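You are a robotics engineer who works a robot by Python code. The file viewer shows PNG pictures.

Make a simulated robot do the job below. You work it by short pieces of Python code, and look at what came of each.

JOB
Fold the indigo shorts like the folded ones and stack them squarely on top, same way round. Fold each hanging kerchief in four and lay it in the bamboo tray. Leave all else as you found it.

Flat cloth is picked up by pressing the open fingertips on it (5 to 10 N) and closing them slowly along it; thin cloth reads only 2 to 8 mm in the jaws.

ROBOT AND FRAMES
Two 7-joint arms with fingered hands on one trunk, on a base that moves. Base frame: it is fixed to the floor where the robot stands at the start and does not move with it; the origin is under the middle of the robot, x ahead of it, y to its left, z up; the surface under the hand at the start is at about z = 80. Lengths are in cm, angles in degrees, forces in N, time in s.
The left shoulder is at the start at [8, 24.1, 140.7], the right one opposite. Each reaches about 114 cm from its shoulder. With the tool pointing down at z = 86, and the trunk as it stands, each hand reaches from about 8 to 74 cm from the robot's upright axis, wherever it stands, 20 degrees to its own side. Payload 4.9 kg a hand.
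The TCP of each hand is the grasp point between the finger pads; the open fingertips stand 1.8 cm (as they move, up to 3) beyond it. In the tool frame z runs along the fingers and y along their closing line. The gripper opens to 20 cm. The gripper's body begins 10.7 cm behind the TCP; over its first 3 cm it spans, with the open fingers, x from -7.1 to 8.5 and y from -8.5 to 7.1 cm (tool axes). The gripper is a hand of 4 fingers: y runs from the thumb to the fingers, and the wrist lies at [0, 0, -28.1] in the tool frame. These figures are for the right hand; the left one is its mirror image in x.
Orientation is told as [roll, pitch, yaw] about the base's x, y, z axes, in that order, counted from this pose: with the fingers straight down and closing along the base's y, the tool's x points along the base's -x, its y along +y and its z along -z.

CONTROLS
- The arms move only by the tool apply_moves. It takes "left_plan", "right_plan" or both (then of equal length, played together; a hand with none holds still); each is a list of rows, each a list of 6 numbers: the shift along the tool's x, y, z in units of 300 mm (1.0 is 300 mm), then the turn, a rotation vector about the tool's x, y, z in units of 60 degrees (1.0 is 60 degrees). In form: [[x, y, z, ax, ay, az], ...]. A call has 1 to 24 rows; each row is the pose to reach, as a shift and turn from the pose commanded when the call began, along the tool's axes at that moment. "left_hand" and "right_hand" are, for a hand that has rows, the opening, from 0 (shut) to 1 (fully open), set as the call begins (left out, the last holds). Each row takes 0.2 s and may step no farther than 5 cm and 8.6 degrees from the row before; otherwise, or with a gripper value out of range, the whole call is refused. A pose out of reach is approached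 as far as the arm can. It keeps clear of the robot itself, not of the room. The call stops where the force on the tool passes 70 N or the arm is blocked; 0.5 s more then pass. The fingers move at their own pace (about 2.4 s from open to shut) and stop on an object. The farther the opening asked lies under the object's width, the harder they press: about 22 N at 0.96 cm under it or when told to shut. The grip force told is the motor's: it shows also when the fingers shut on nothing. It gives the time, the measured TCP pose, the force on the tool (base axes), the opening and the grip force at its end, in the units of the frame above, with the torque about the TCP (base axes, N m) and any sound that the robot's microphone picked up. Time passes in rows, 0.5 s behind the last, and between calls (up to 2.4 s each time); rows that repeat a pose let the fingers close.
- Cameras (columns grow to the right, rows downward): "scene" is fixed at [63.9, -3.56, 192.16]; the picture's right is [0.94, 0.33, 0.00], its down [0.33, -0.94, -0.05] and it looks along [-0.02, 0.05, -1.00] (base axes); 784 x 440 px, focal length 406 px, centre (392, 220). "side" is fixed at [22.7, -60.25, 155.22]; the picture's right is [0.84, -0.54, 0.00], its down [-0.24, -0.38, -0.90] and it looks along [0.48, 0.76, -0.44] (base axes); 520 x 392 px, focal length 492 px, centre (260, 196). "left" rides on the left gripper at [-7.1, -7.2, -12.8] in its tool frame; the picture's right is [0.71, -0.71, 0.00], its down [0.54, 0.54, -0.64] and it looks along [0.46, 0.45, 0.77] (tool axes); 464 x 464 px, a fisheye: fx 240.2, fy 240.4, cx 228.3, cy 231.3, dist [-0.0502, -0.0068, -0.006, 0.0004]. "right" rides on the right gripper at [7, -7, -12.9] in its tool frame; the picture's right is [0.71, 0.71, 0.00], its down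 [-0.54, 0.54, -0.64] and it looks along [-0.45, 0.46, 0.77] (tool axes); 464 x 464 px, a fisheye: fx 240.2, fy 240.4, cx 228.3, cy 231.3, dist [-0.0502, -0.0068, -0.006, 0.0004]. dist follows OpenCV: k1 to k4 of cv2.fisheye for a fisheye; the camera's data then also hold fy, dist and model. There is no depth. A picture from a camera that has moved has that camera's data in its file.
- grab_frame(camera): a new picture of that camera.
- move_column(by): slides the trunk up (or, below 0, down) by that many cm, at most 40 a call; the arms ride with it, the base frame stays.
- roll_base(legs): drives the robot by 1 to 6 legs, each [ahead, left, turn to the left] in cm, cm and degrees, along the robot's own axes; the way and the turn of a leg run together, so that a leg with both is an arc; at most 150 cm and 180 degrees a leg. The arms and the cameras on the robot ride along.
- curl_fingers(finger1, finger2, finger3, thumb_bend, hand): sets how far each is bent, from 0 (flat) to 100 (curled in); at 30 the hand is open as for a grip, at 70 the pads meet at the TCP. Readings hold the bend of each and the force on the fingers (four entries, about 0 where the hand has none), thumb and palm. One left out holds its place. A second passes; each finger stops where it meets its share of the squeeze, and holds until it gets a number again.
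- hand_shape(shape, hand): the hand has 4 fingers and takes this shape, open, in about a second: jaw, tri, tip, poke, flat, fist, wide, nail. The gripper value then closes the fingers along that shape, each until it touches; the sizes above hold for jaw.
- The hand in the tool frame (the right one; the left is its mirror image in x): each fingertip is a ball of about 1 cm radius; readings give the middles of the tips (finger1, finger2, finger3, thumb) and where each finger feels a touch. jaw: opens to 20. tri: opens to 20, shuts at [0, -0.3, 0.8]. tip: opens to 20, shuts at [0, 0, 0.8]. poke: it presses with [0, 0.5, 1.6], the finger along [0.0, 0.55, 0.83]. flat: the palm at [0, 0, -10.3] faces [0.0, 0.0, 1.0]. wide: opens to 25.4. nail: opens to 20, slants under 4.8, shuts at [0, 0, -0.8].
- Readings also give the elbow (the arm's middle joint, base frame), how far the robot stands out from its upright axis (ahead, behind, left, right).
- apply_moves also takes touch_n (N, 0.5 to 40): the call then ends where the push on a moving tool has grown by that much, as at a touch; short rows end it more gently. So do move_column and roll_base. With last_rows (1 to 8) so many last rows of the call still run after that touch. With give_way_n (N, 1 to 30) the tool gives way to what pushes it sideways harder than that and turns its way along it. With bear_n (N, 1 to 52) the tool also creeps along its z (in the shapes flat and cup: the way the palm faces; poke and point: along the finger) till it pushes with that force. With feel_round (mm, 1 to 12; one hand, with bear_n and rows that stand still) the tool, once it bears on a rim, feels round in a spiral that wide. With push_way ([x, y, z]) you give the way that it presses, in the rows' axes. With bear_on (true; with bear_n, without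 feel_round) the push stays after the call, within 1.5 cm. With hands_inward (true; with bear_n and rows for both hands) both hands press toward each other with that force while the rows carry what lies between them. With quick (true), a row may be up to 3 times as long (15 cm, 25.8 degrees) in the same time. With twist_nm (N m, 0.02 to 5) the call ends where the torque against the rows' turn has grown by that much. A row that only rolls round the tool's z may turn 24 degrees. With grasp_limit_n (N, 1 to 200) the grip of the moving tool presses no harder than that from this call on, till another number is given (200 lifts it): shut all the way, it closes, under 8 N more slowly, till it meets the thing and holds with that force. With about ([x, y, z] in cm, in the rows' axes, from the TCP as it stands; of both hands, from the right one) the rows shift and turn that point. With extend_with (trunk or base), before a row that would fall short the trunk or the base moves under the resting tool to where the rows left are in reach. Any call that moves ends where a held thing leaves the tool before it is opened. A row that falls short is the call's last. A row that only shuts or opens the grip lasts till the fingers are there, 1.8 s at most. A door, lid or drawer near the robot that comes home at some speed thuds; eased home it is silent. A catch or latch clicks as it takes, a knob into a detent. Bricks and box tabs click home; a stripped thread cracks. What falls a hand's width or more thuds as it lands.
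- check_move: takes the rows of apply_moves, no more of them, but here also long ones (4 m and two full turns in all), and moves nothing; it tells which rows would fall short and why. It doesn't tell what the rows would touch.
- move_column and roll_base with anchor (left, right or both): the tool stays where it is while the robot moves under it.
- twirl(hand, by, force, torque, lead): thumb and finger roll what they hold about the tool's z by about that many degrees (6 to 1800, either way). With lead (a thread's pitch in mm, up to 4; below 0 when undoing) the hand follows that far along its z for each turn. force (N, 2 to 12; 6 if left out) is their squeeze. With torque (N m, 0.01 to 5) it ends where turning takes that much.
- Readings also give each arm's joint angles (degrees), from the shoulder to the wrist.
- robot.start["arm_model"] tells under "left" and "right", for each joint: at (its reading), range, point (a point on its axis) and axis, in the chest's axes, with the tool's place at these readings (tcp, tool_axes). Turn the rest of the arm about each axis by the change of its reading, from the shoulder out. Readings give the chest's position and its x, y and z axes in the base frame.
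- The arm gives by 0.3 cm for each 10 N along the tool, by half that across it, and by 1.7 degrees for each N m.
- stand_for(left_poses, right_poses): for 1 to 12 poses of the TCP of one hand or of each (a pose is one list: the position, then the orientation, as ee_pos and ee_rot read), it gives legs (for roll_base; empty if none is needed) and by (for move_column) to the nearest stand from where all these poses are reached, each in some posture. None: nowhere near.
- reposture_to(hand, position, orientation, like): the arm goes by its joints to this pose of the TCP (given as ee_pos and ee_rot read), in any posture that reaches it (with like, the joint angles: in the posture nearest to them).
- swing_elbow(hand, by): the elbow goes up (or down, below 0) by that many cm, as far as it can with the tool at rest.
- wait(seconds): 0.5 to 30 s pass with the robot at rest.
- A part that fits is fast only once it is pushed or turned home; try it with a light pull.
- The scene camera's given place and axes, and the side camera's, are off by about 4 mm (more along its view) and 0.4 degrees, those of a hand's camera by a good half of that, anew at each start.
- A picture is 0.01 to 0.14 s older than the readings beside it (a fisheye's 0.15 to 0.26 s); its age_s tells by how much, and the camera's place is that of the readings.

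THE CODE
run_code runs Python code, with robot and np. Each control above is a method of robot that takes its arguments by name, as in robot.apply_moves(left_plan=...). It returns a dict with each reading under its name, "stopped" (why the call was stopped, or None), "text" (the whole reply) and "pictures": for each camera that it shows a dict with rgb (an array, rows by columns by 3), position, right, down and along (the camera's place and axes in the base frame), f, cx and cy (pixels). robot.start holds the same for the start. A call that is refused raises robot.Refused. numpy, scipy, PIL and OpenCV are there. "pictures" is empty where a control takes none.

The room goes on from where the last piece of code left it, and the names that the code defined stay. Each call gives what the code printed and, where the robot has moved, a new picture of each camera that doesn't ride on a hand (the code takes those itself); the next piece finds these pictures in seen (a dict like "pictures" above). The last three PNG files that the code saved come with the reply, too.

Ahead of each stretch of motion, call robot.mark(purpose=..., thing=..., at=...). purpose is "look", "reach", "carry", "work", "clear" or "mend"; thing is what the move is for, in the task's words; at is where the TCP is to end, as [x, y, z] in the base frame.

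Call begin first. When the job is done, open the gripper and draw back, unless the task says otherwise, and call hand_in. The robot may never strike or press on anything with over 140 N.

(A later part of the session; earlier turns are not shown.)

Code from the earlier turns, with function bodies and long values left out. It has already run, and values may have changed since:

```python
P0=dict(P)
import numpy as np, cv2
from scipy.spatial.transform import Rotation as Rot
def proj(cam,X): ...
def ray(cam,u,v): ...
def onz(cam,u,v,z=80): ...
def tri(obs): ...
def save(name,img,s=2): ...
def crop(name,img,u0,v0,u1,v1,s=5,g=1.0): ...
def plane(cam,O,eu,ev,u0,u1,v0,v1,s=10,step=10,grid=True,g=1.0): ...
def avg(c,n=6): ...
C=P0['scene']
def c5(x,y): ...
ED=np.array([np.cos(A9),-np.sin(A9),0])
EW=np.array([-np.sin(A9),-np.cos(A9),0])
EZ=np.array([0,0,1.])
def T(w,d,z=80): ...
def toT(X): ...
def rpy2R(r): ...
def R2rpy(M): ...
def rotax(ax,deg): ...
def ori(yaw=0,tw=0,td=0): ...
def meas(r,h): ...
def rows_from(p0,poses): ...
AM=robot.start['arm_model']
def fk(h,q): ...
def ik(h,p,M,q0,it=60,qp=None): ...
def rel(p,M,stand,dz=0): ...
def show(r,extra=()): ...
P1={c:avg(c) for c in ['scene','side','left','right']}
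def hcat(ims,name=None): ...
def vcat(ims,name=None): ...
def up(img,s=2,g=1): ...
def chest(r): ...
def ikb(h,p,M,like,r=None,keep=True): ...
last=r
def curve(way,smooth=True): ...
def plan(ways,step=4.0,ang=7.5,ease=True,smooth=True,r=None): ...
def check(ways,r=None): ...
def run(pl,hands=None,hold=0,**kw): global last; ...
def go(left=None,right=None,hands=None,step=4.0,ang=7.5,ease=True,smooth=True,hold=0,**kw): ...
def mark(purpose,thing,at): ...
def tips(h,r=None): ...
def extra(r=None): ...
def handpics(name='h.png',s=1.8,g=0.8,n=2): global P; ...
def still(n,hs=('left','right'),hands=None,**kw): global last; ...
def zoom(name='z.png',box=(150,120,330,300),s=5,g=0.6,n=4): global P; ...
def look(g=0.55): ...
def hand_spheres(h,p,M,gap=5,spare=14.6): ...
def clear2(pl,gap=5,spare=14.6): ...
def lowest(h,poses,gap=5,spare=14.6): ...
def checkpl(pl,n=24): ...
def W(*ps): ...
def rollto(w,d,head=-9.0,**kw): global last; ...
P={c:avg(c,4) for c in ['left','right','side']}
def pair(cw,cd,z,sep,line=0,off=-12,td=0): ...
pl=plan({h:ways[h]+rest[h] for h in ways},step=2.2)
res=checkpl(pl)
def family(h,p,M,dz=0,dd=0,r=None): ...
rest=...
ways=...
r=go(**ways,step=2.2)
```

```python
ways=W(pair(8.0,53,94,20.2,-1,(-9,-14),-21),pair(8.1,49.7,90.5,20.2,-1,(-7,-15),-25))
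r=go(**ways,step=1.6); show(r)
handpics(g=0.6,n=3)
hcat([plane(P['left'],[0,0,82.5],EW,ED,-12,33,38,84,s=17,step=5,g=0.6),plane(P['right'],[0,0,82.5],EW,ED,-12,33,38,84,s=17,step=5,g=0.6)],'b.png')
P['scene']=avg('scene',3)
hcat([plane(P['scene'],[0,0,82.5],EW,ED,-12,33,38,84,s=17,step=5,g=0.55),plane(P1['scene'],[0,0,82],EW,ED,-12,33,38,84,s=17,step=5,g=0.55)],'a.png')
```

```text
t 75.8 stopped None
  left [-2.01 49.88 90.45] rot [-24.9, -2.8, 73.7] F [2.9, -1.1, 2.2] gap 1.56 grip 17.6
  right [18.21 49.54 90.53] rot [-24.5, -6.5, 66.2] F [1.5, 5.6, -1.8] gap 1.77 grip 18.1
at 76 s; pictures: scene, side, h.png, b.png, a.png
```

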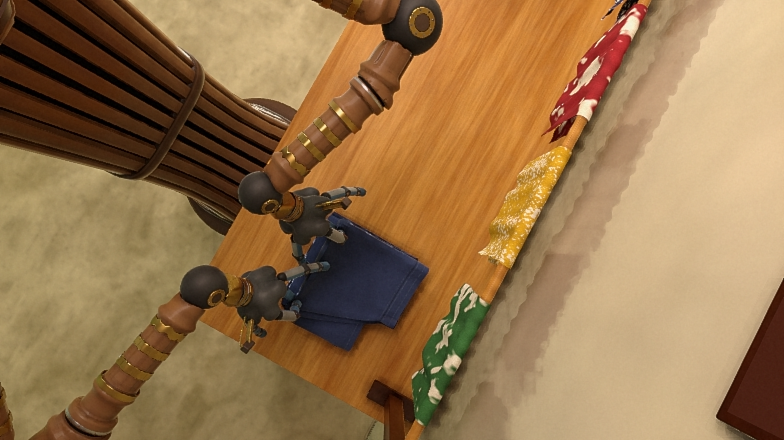

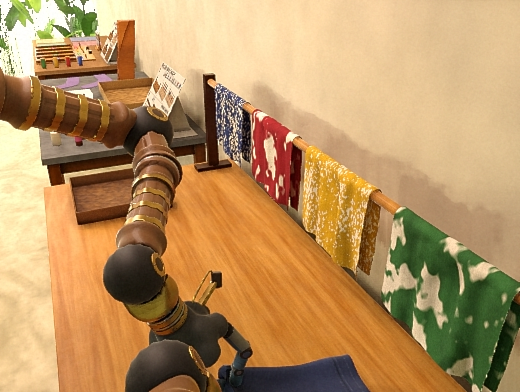

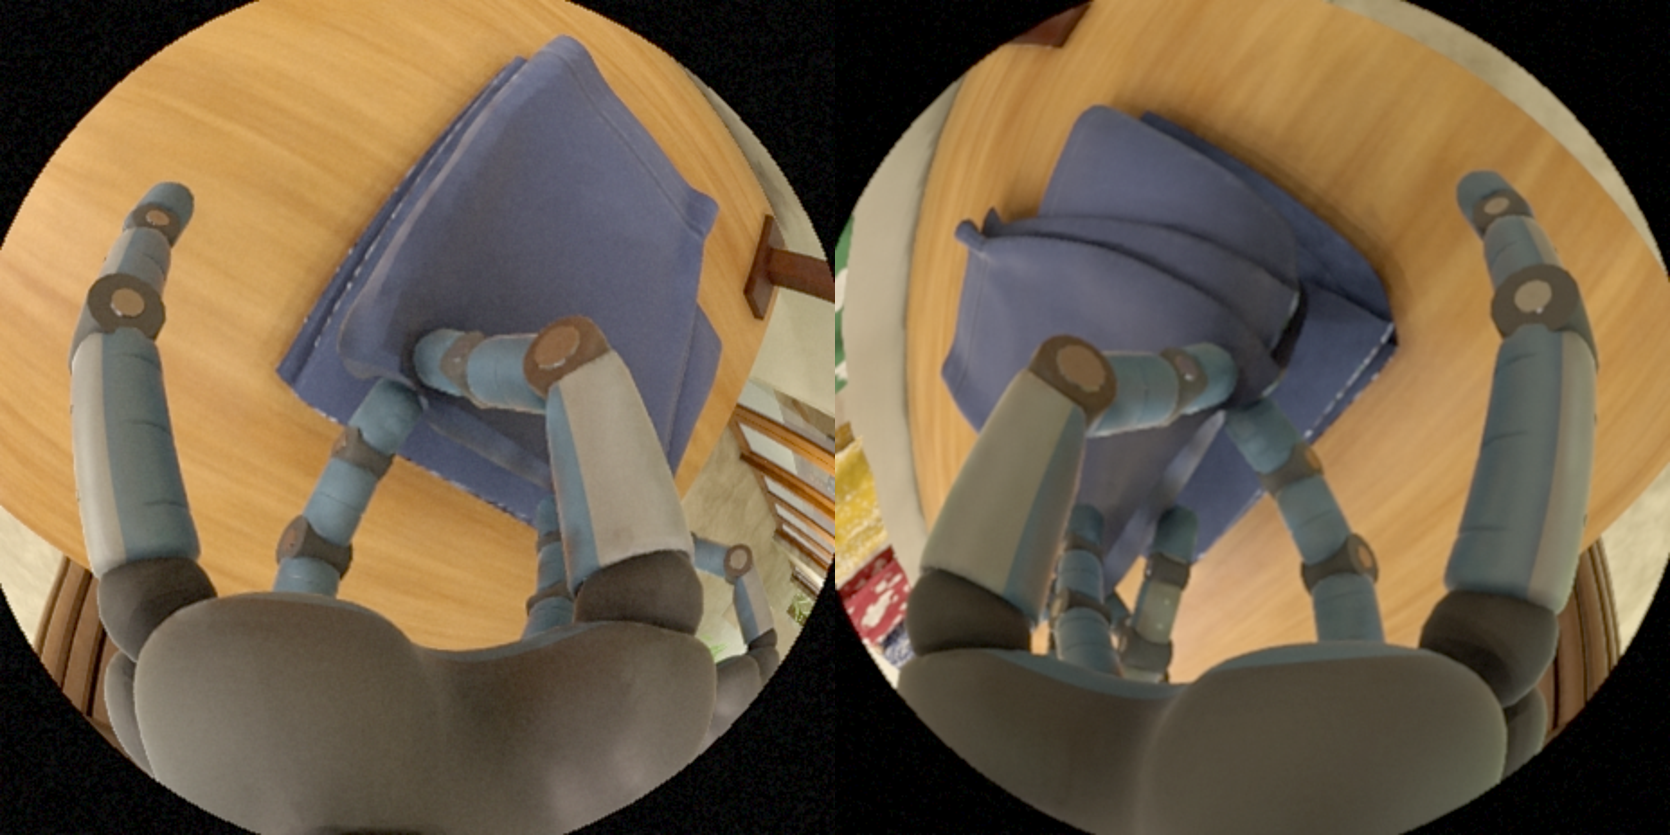

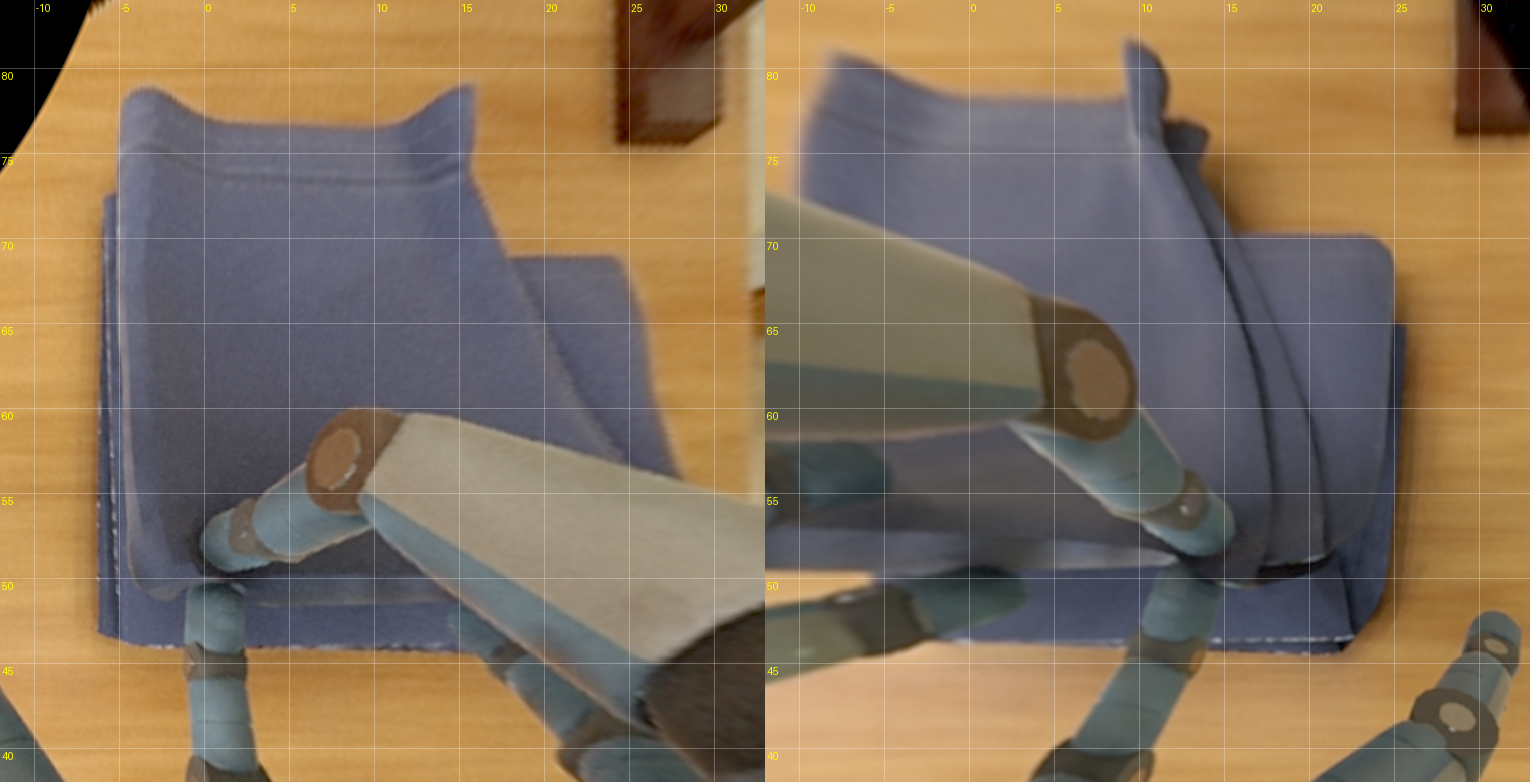

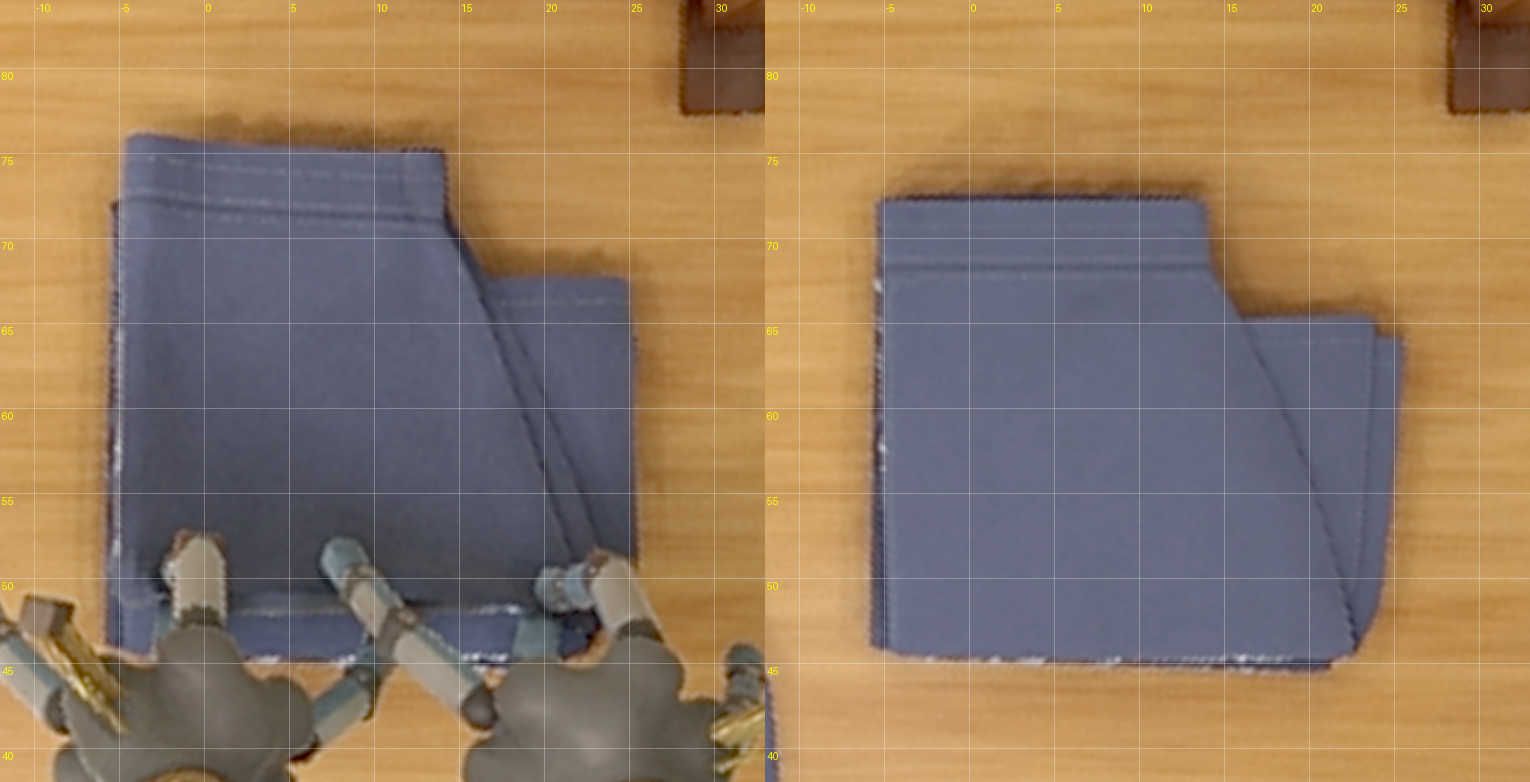

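```python
for td in (-25,-22,-19):
    ways=W(pair(7.7,47.4,89.6,20.2,-0.3,(-7,-15),td),pair(7.6,46.1,87,20.2,0,(-7,-15),td),pair(7.6,45.6,85.0,20.2,0,(-7,-15),td))
    pl=plan(ways,step=1.3); res=checkpl(pl)
    if 'every row is in reach' in res['text']: break
print(td)
r=run(pl); show(r)
handpics(g=0.6,n=3)
P['scene']=avg('scene',3)
hcat([plane(P['scene'],[0,0,83],EW,ED,-12,33,38,84,s=17,step=5,g=0.55),plane(P1['scene'],[0,0,82],EW,ED,-12,33,38,84,s=17,step=5,g=0.55)],'a.png')
print(tips('left'),tips('right'))
```

```text
['every row is in reach']
-25
t 79.2 stopped None
  left [-2.49 45.57 85.13] rot [-25.3, -3.2, 74.7] F [1.6, -0.9, 6.9] gap 1.56 grip 18.2
  right [17.62 45.63 85.17] rot [-23.3, -5.7, 67.1] F [1.6, 4.0, 0.8] gap 1.77 grip 18.2
[[-14.04  47.13  85.23]
 [ -2.5   45.51  84.76]
 [  9.01  44.57  83.98]
 [ -2.17  47.59  85.42]] [[28.79 43.1  83.47]
 [17.41 44.85 84.66]
 [ 6.45 48.59 85.77]
 [17.92 46.94 85.25]]
at 79 s; pictures: scene, side, h.png, a.png
```

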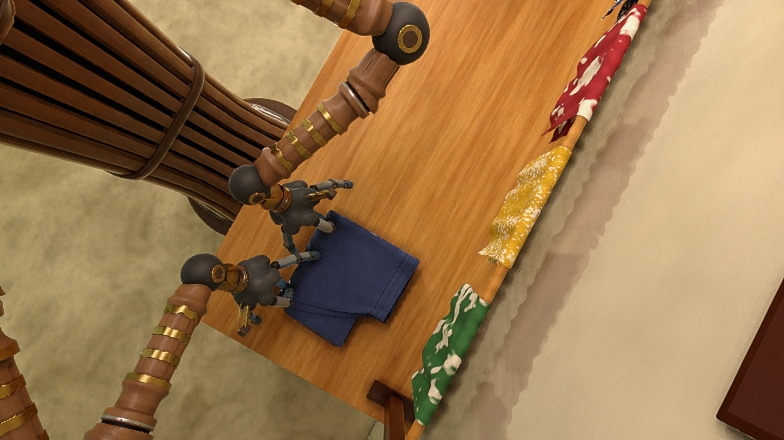

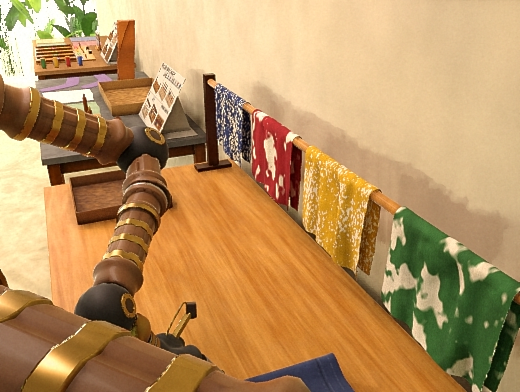

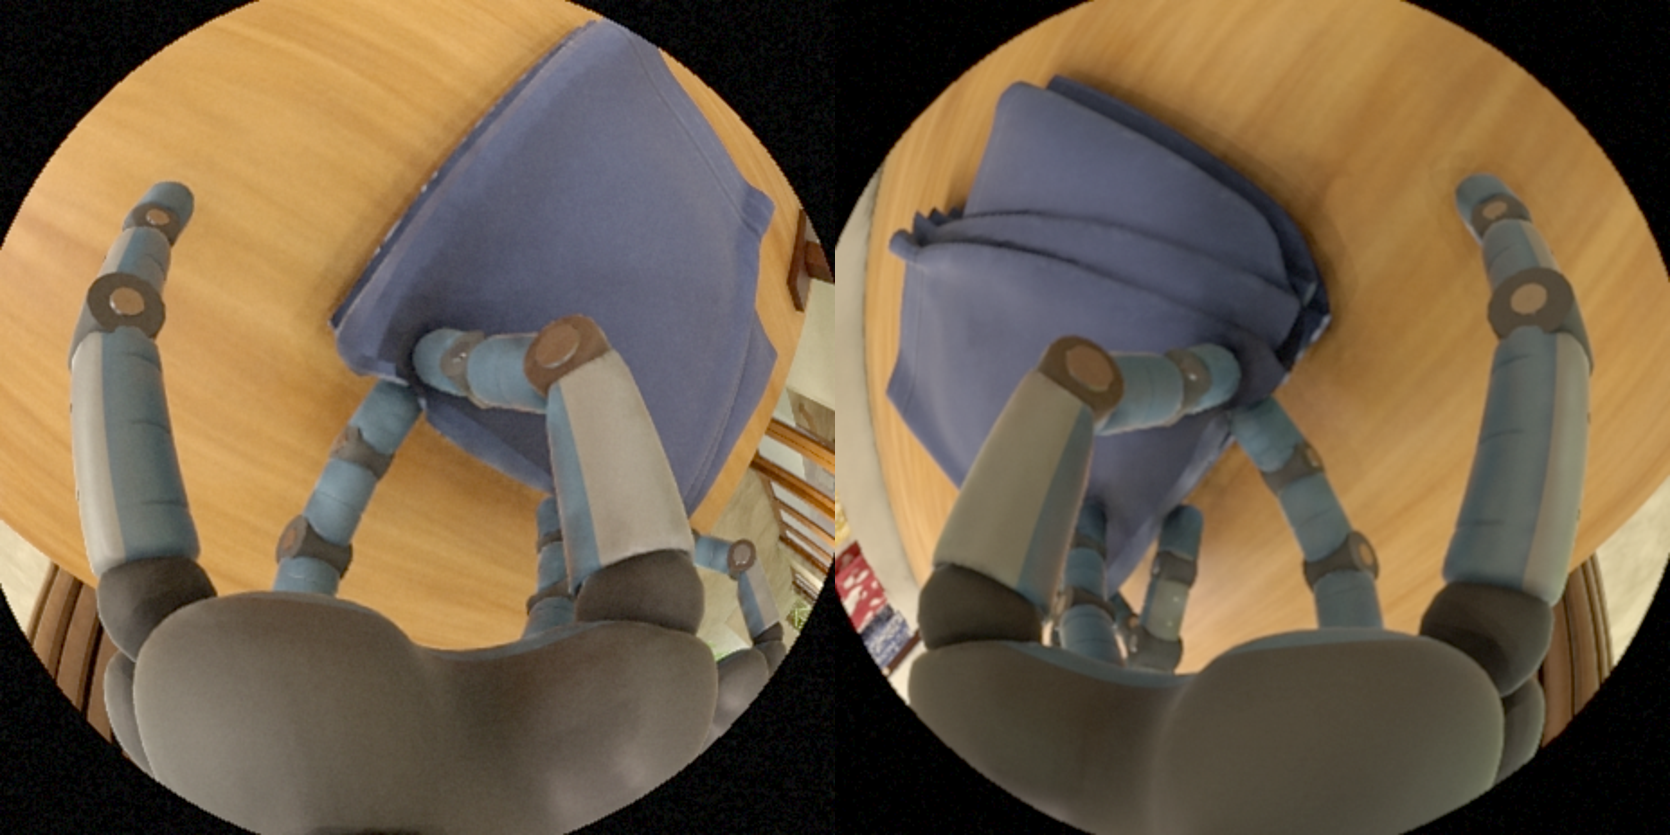

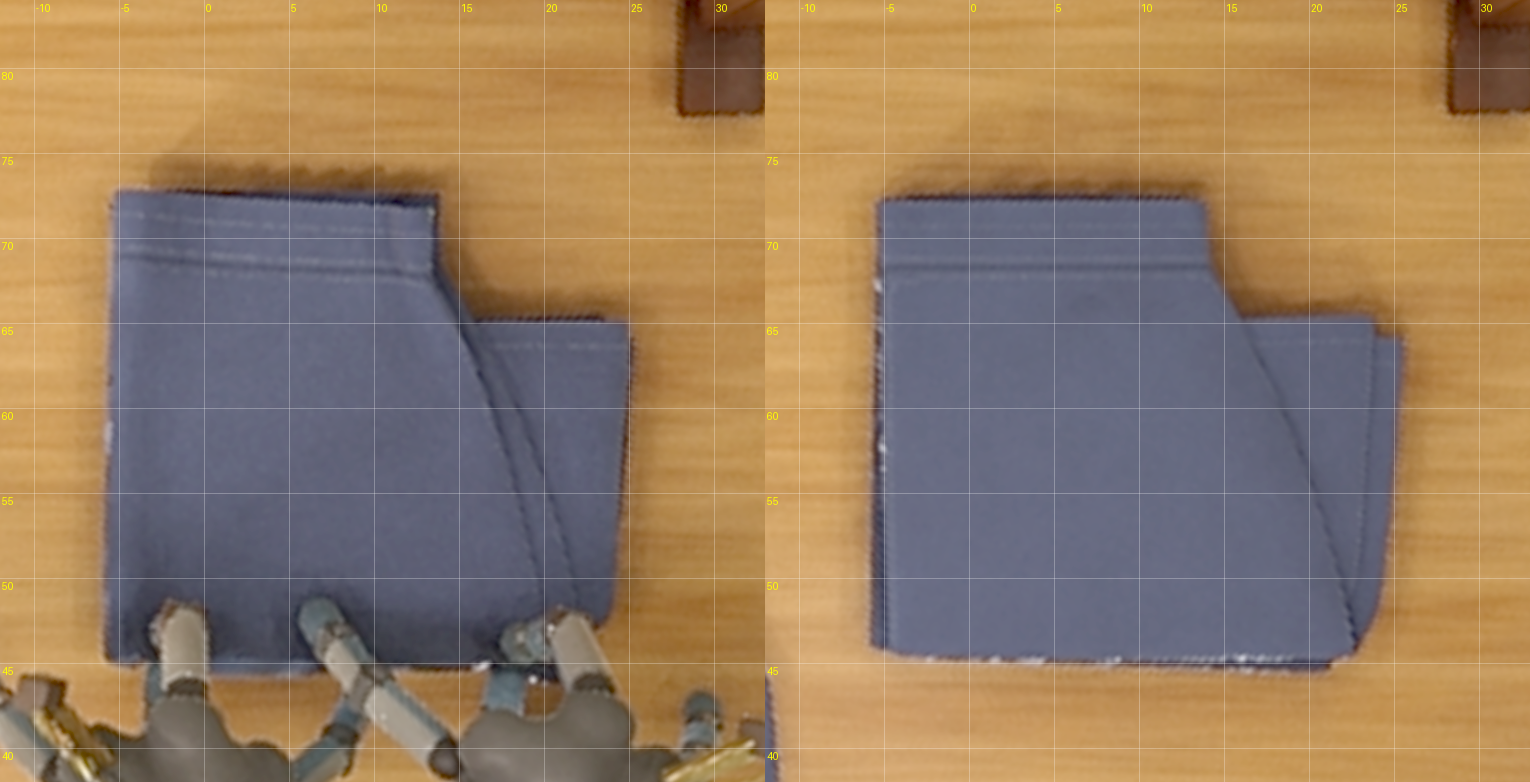

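```python
mark('clear','indigo shorts',T(17.7,50,99))
r=go(**W(pair(7.6,45.4,85.5,20.2,0,(-7,-15),-23)),hands=dict(left=0.14,right=0.14),hold=2); show(r)
ways=W(pair(7.6,44.6,88.5,20.4,0,(-8,-15),-18),pair(7.8,46,94,21,0,(-12,-15),-10),pair(8,50,100,21.5,0,(-15,-15),-5))
pl=plan(ways,step=3); print(clear2(pl,2.8)); checkpl(pl)
r=run(pl); show(r)
handpics(g=0.6,n=3)
P['scene']=avg('scene',3)
hcat([plane(P['scene'],[0,0,83],EW,ED,-12,33,38,84,s=17,step=5,g=0.55),plane(P['left'],[0,0,83.5],EW,ED,-12,33,38,84,s=17,step=5,g=0.55)],'a.png')
```

```text
t 80.4 stopped None
  left [-2.48 45.42 85.41] rot [-22.7, -2.4, 74.6] F [2.3, -2.3, 2.8] gap 2.86 grip 0.0
  right [17.81 45.33 85.31] rot [-23.1, -6.4, 67.2] F [1.7, 4.1, -1.1] gap 2.81 grip 0.1
[1.4 1.7 2.1 2.5 2.7 3.  3.1]
['every row is in reach']
t 82.2 stopped None
  left [ -2.71  50.02 100.  ] rot [-4.7, -1.4, 66.2] F [1.5, -0.9, 1.4] gap 2.76 grip 0.0
  right [ 18.68  49.98 100.05] rot [-4.9, -1.4, 66.2] F [2.8, 3.5, -1.1] gap 2.76 grip 0.1
at 82 s; pictures: scene, side, h.png, a.png
```

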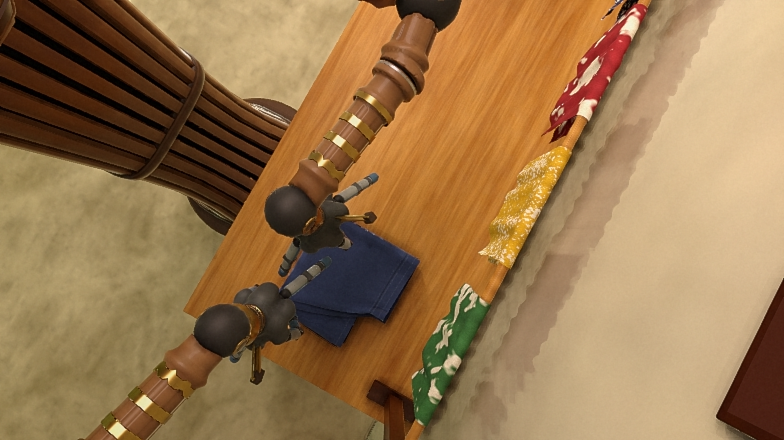

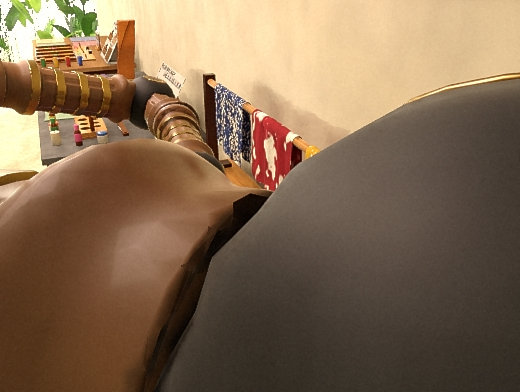

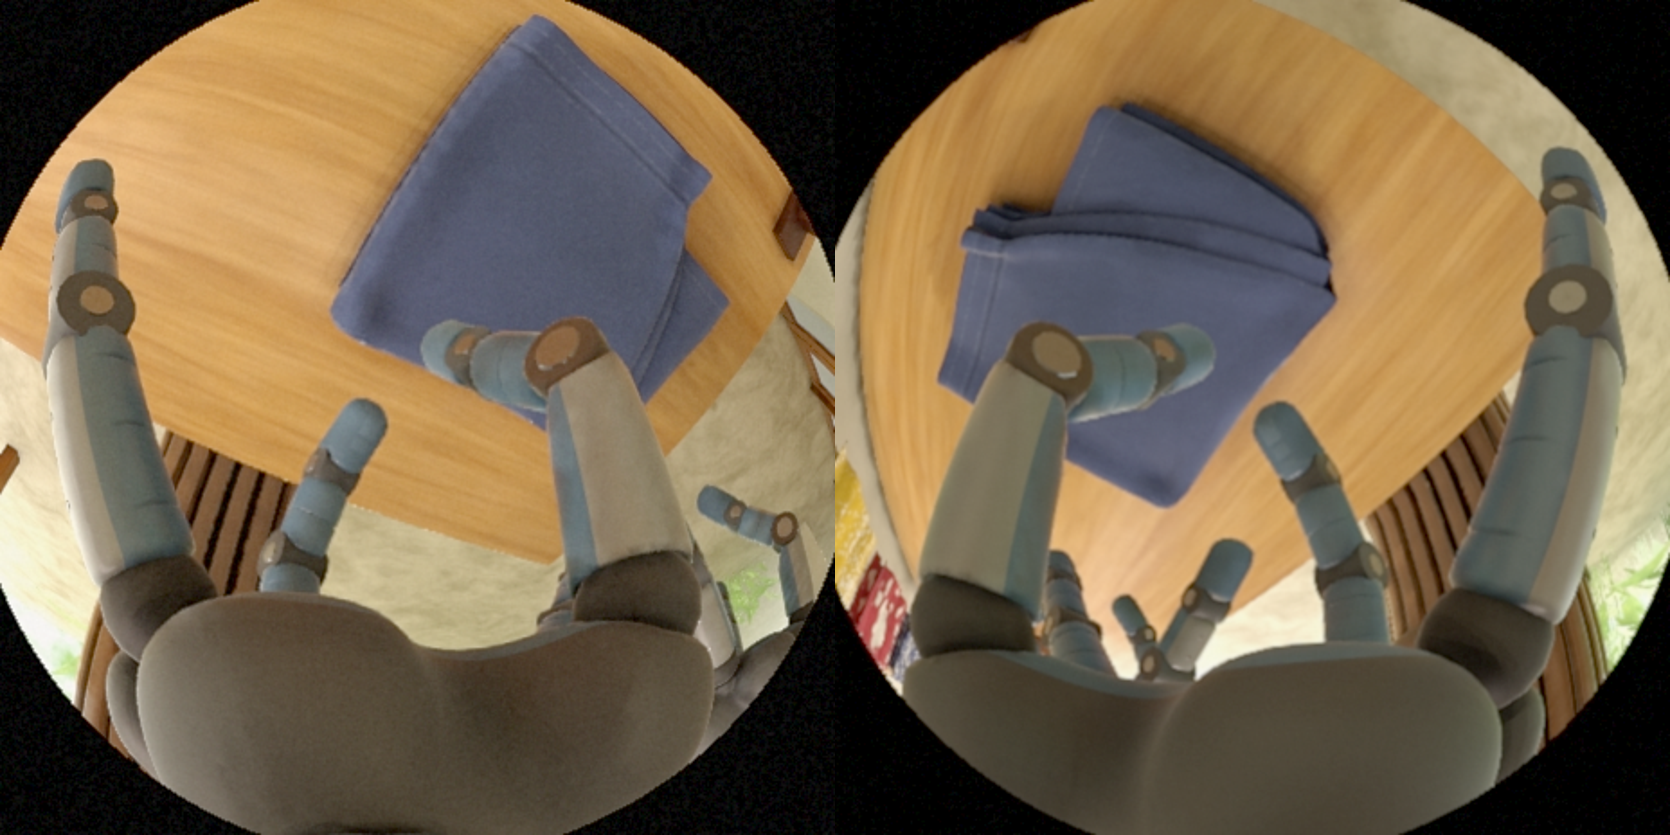

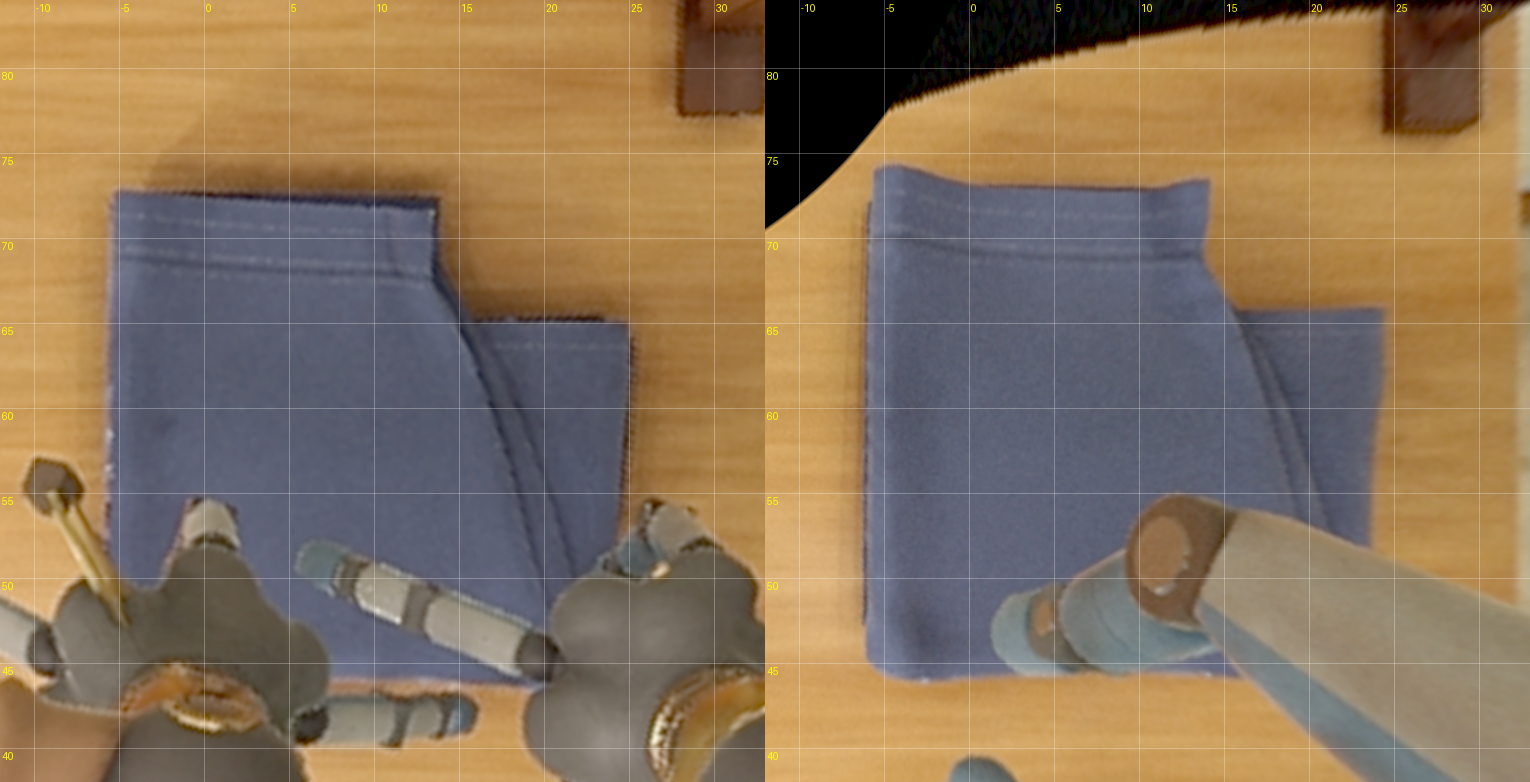

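```python
def gray(I):
    a=np.asarray(I).astype(np.float32).mean(2); return cv2.GaussianBlur(a,(0,0),2)-cv2.GaussianBlur(a,(0,0),20)
for dwall in np.arange(95,106,1.0):
    a=gray(plane(P1['scene'],T(0,dwall,0),EW,EZ,-35,5,112,135,s=6,grid=False)); b=gray(plane(P1['side'],T(0,dwall,0),EW,EZ,-35,5,112,135,s=6,grid=False))
    print(dwall,round(float(np.corrcoef(a.ravel(),b.ravel())[0,1]),2),end=' | ')
vcat([plane(P1[c],T(0,98,0),EW,EZ,-70,30,85,140,s=9,step=10) for c in ('scene','side')],'a.png')
hcat([plane(P0['right'],T(0,85,0),EW,EZ,15,40,100,125,s=25,step=5,g=0.6),plane(P1['scene'],[0,0,115],EW,ED,-10,40,75,100,s=20,step=5,g=0.6)],'b.png')
```

```text
95.0 -0.06 | 96.0 0.2 | 97.0 0.6 | 98.0 0.49 | 99.0 0.29 | 100.0 0.25 | 101.0 0.17 | 102.0 0.09 | 103.0 0.04 | 104.0 -0.0 | 105.0 -0.04 |
at 82 s; pictures: a.png, b.png
```

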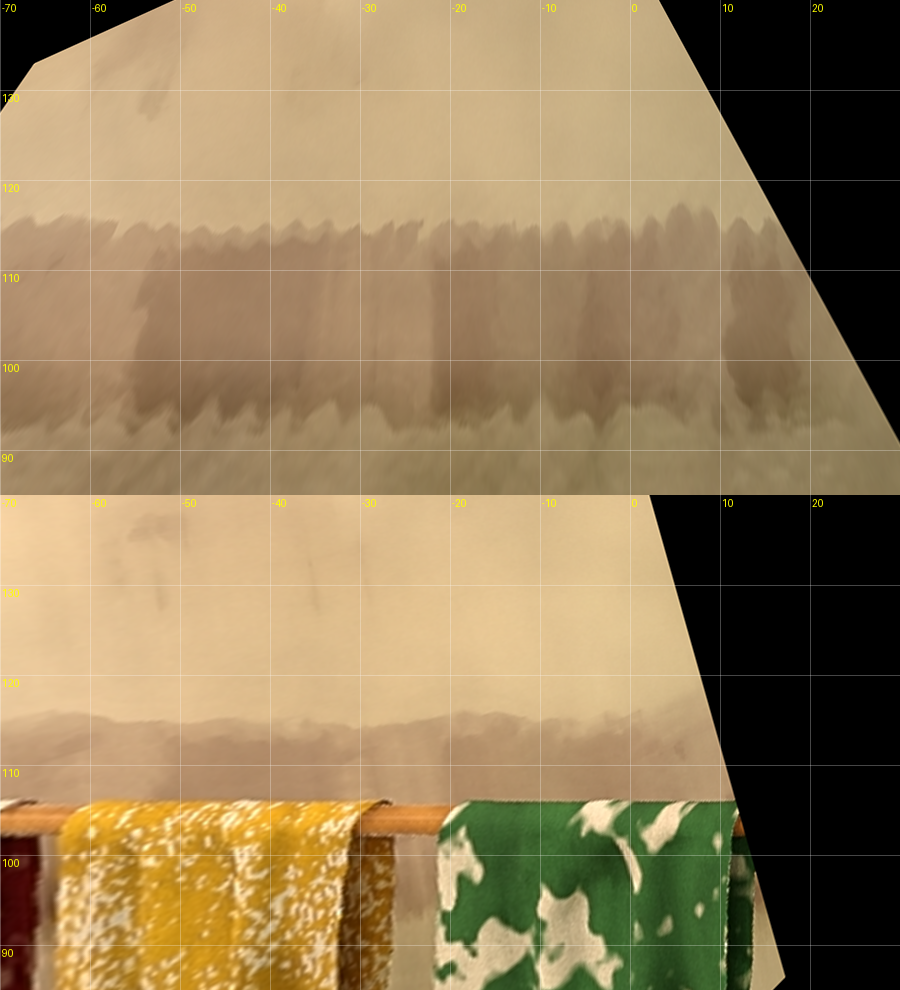

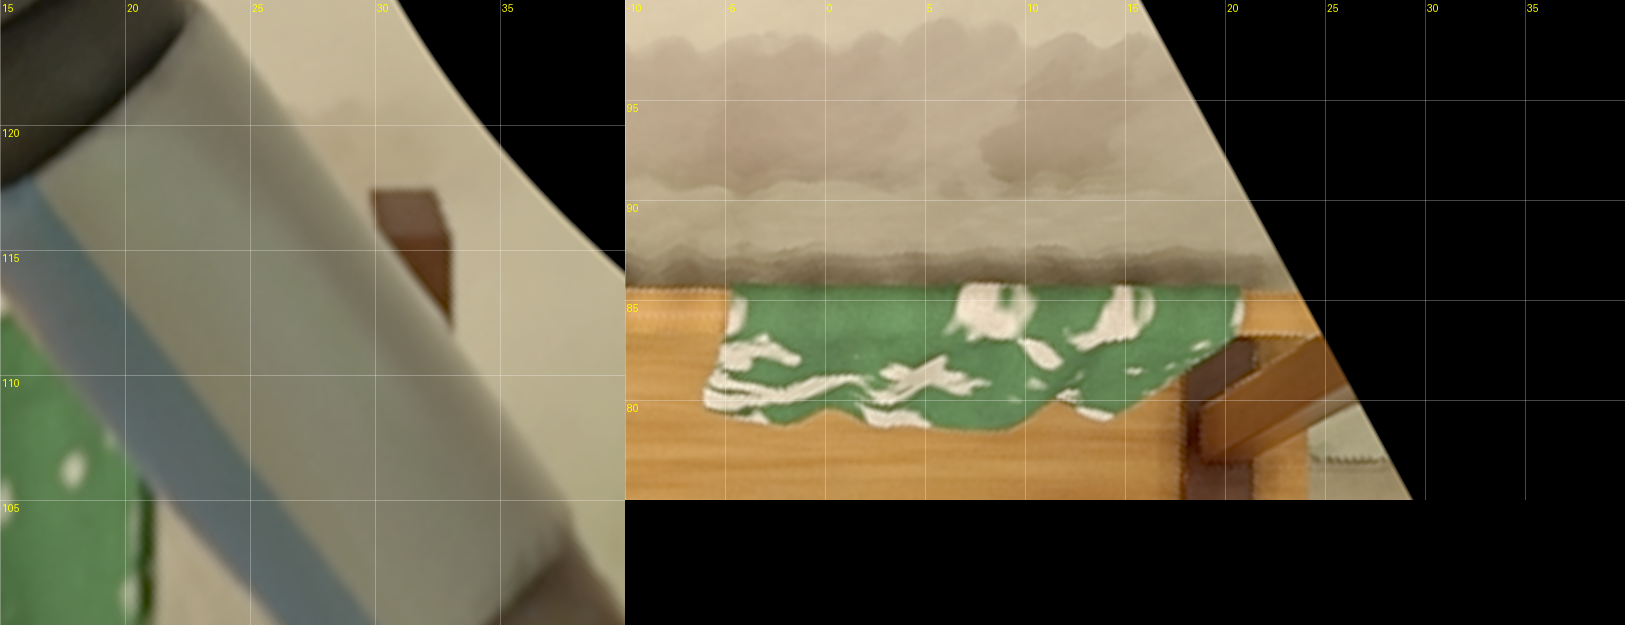

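```python
print('frame',[toT(np.asarray(C['position'])+ray(C,u,v)*((97-np.asarray(C['position'])@ED)/(ray(C,u,v)@ED))) for u,v in ((717,415),(783,280),(770,439))])
ways=W(pair(8.1,60,111,21.3,0,(-16,-20),-9),pair(8.2,73,120,21.2,0,(-17,-24),-14),pair(8.2,83.5,120.5,21.2,0,(-17,-25),-15))
rest=W(pair(8.2,84.8,115.2,21.2,0,(-17,-25),-15),pair(8.2,84,124,21.2,0,(-15,-20),-15),pair(8.2,78,137,21.2,0,(-12,-12),-15),pair(8.2,62,125,21.2,0,(-12,-12),-8))
pl=plan(ways); print(clear2(pl,4)); res=checkpl(plan({h:ways[h]+rest[h] for h in ways}))
if 'every row is in reach' in res['text']:
    mark('reach','green kerchief',T(18.8,84.8,115.2))
    r=run(pl,hands=dict(left=0.2,right=0.2)); show(r)
    handpics(g=0.7,n=3)
    hcat([plane(P[c],[0,0,114.1],EW,ED,-15,35,70,97,s=16,step=5,g=0.7) for c in ('left','right')],'a.png')
    print([toT(P[c]['position']) for c in ('left','right')])
```

```text
frame [array([ -6.66,  97.  , 154.64]), array([-20.46,  97.  , 154.58]), array([ -6.97,  97.  , 159.64])]
[3.1 3.4 3.5 3.3 3.2 3.1 3.  2.9 2.8 2.7 2.7 2.7]
['every row is in reach']
t 85.6 stopped None
  left [ -2.3   83.51 120.39] rot [-14.3, -4.3, 64.5] F [1.7, -1.9, 2.3] gap 4.13 grip 0.1
  right [ 18.7   83.67 120.31] rot [-13.4, -6.2, 56.9] F [2.1, 2.8, -1.1] gap 3.9 grip 0.2
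[array([ -6.98,  88.98, 135.15]), array([ 28.39,  83.68, 132.93])]
at 86 s; pictures: scene, side, h.png, a.png
```

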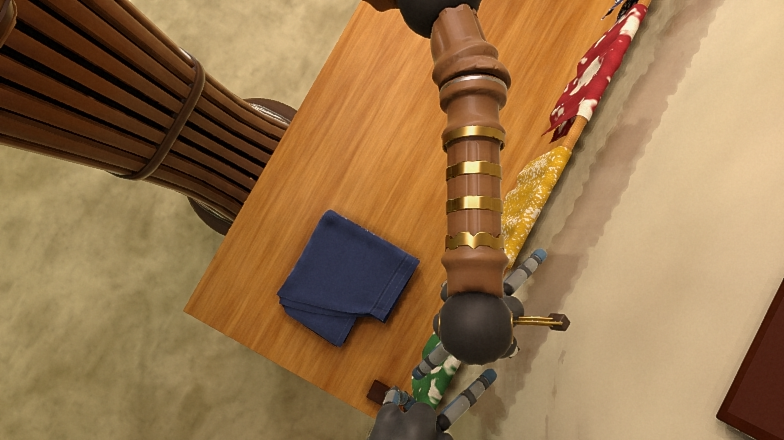

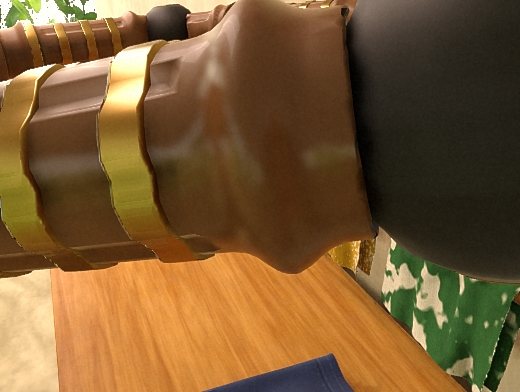

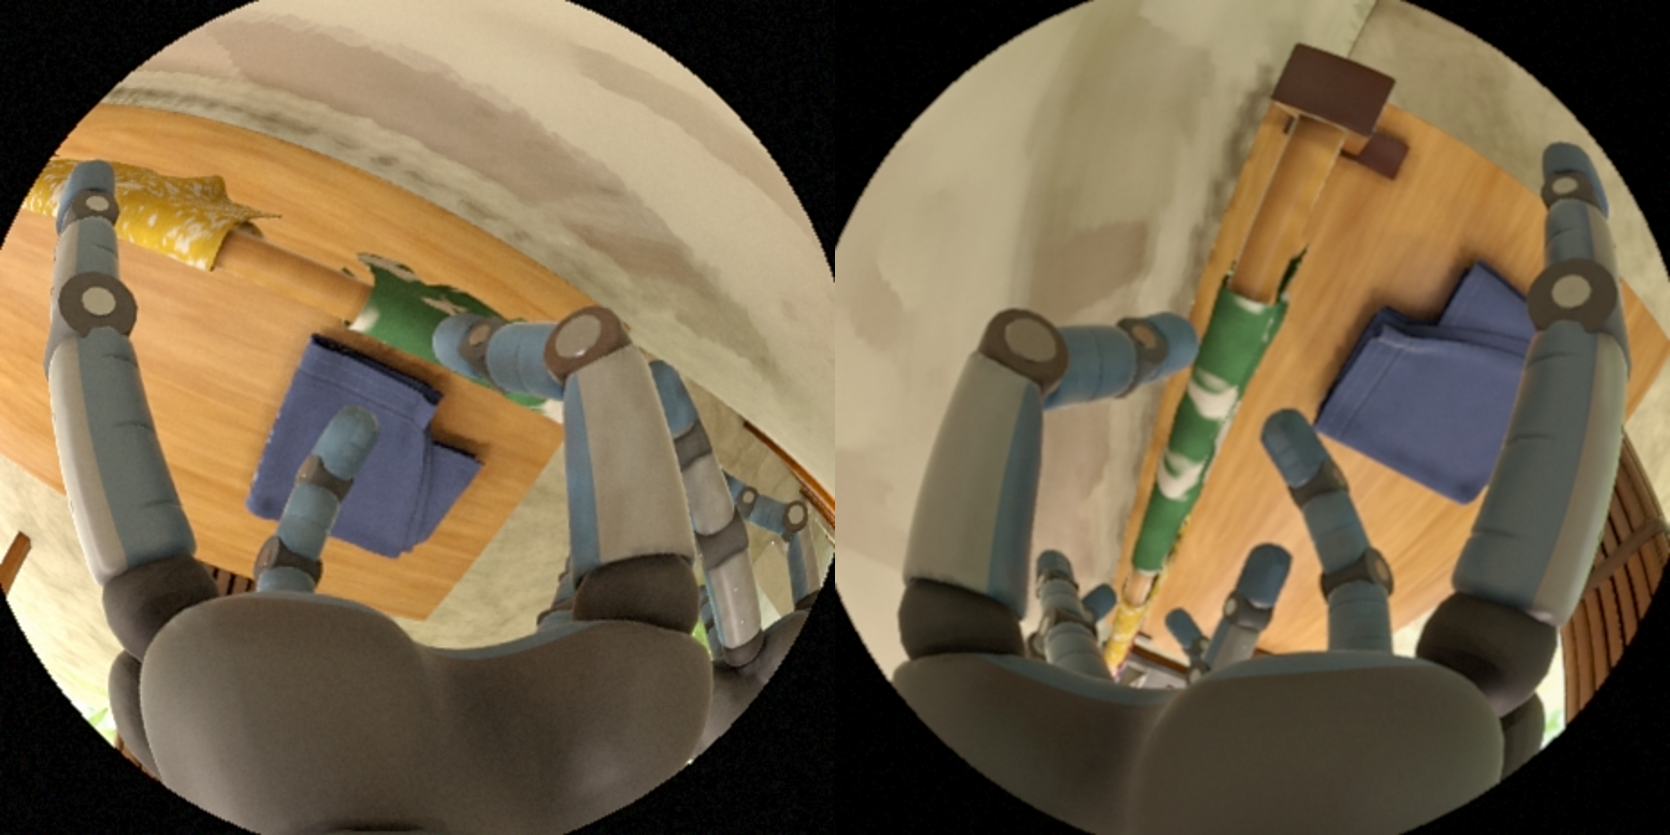

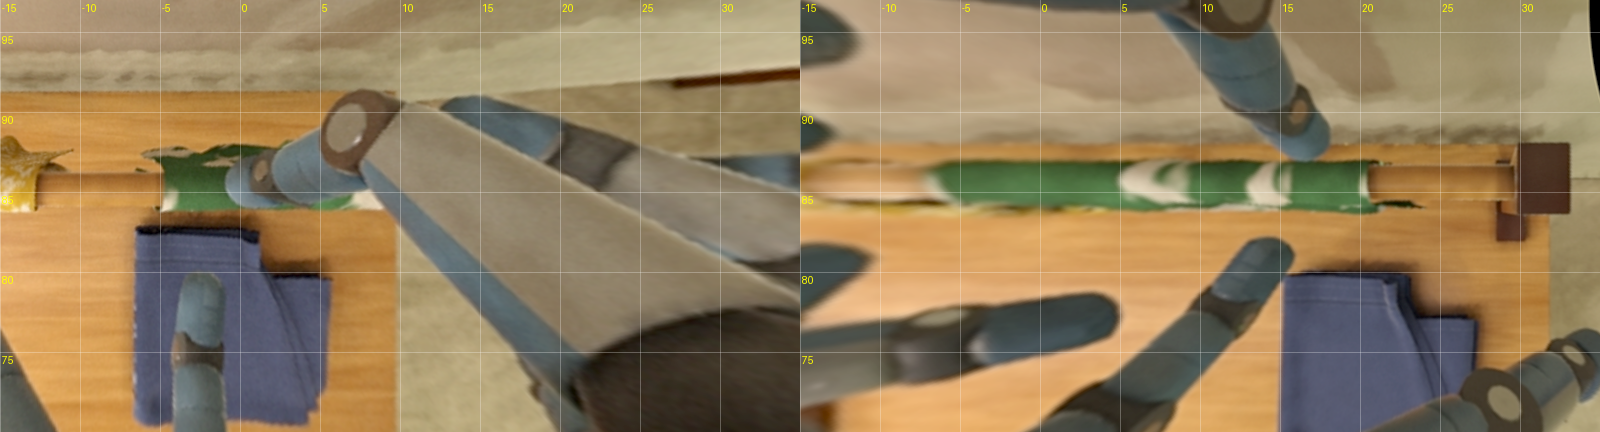

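```python
def railpose(cw,up_,sep=21.2,off=(-17,-25),td=-15,line=0.6,dc=85.3,zc=114.0):
    a=np.radians(-td); return pair(cw,dc-up_*np.sin(a),zc+up_*np.cos(a),sep,line,off,td)
r=go(**W(railpose(8.05,4.5),railpose(8.05,1.5)),hands=dict(left=0.25,right=0.25),step=2.0); show(r)
r=still(5,hands=dict(left=0,right=0),grasp_limit_n=9)
show(r,['fingertips','finger forces','touch']); print(extra()); print(tips('left'),tips('right'))
zoom(box=(130,100,350,320),s=3.7,g=0.7)
```

```text
t 87.5 stopped None
  left [ -2.57  84.8  115.53] rot [-14.3, -4.3, 65.0] F [1.7, -1.3, 1.5] gap 5.1 grip 0.1
  right [ 18.7   84.95 115.52] rot [-13.8, -6.4, 57.4] F [2.5, 4.2, -2.0] gap 4.86 grip 0.1
t 90.0 stopped None
  left [ -2.59  84.75 115.79] rot [-14.4, -4.3, 65.1] F [1.1, -0.8, 7.1] gap 1.17 grip 5.4
       fingertips [[-13.3, -0.05, -0.37], [0.23, 1.84, 0.88], [13.0, 0.06, -0.09], [0.01, -1.89, 0.98]]
       finger forces [0.0, 0.9, 0.0, 0.0, 0.2, 0.0]
       touch [None, [0.01, 1.05, 1.32], None, None]
  right [ 18.6   84.84 115.78] rot [-13.8, -6.4, 57.6] F [-0.5, 5.7, 3.2] gap 1.69 grip 7.1
       fingertips [[12.93, 0.02, -0.11], [0.43, 1.96, 0.84], [-12.87, 0.07, 0.06], [0.01, -1.8, 0.84]]
       finger forces [0.0, 0.2, 0.0, 0.0, 0.2, 0.0]
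       touch None
["left joints allow a turn about the tool's z of: [210.0, -150.0]", "right joints allow a turn about the tool's z of: [100.0, -240.0]"]
[[-15.33  88.33 117.16]
 [ -2.89  83.21 114.47]
 [  9.86  81.12 114.89]
 [ -2.05  86.75 115.31]] [[ 30.38  79.69 114.44]
 [ 18.18  83.17 114.46]
 [  6.83  89.88 117.14]
 [ 19.34  86.65 115.39]]
at 90 s; pictures: scene, side, z.png
```

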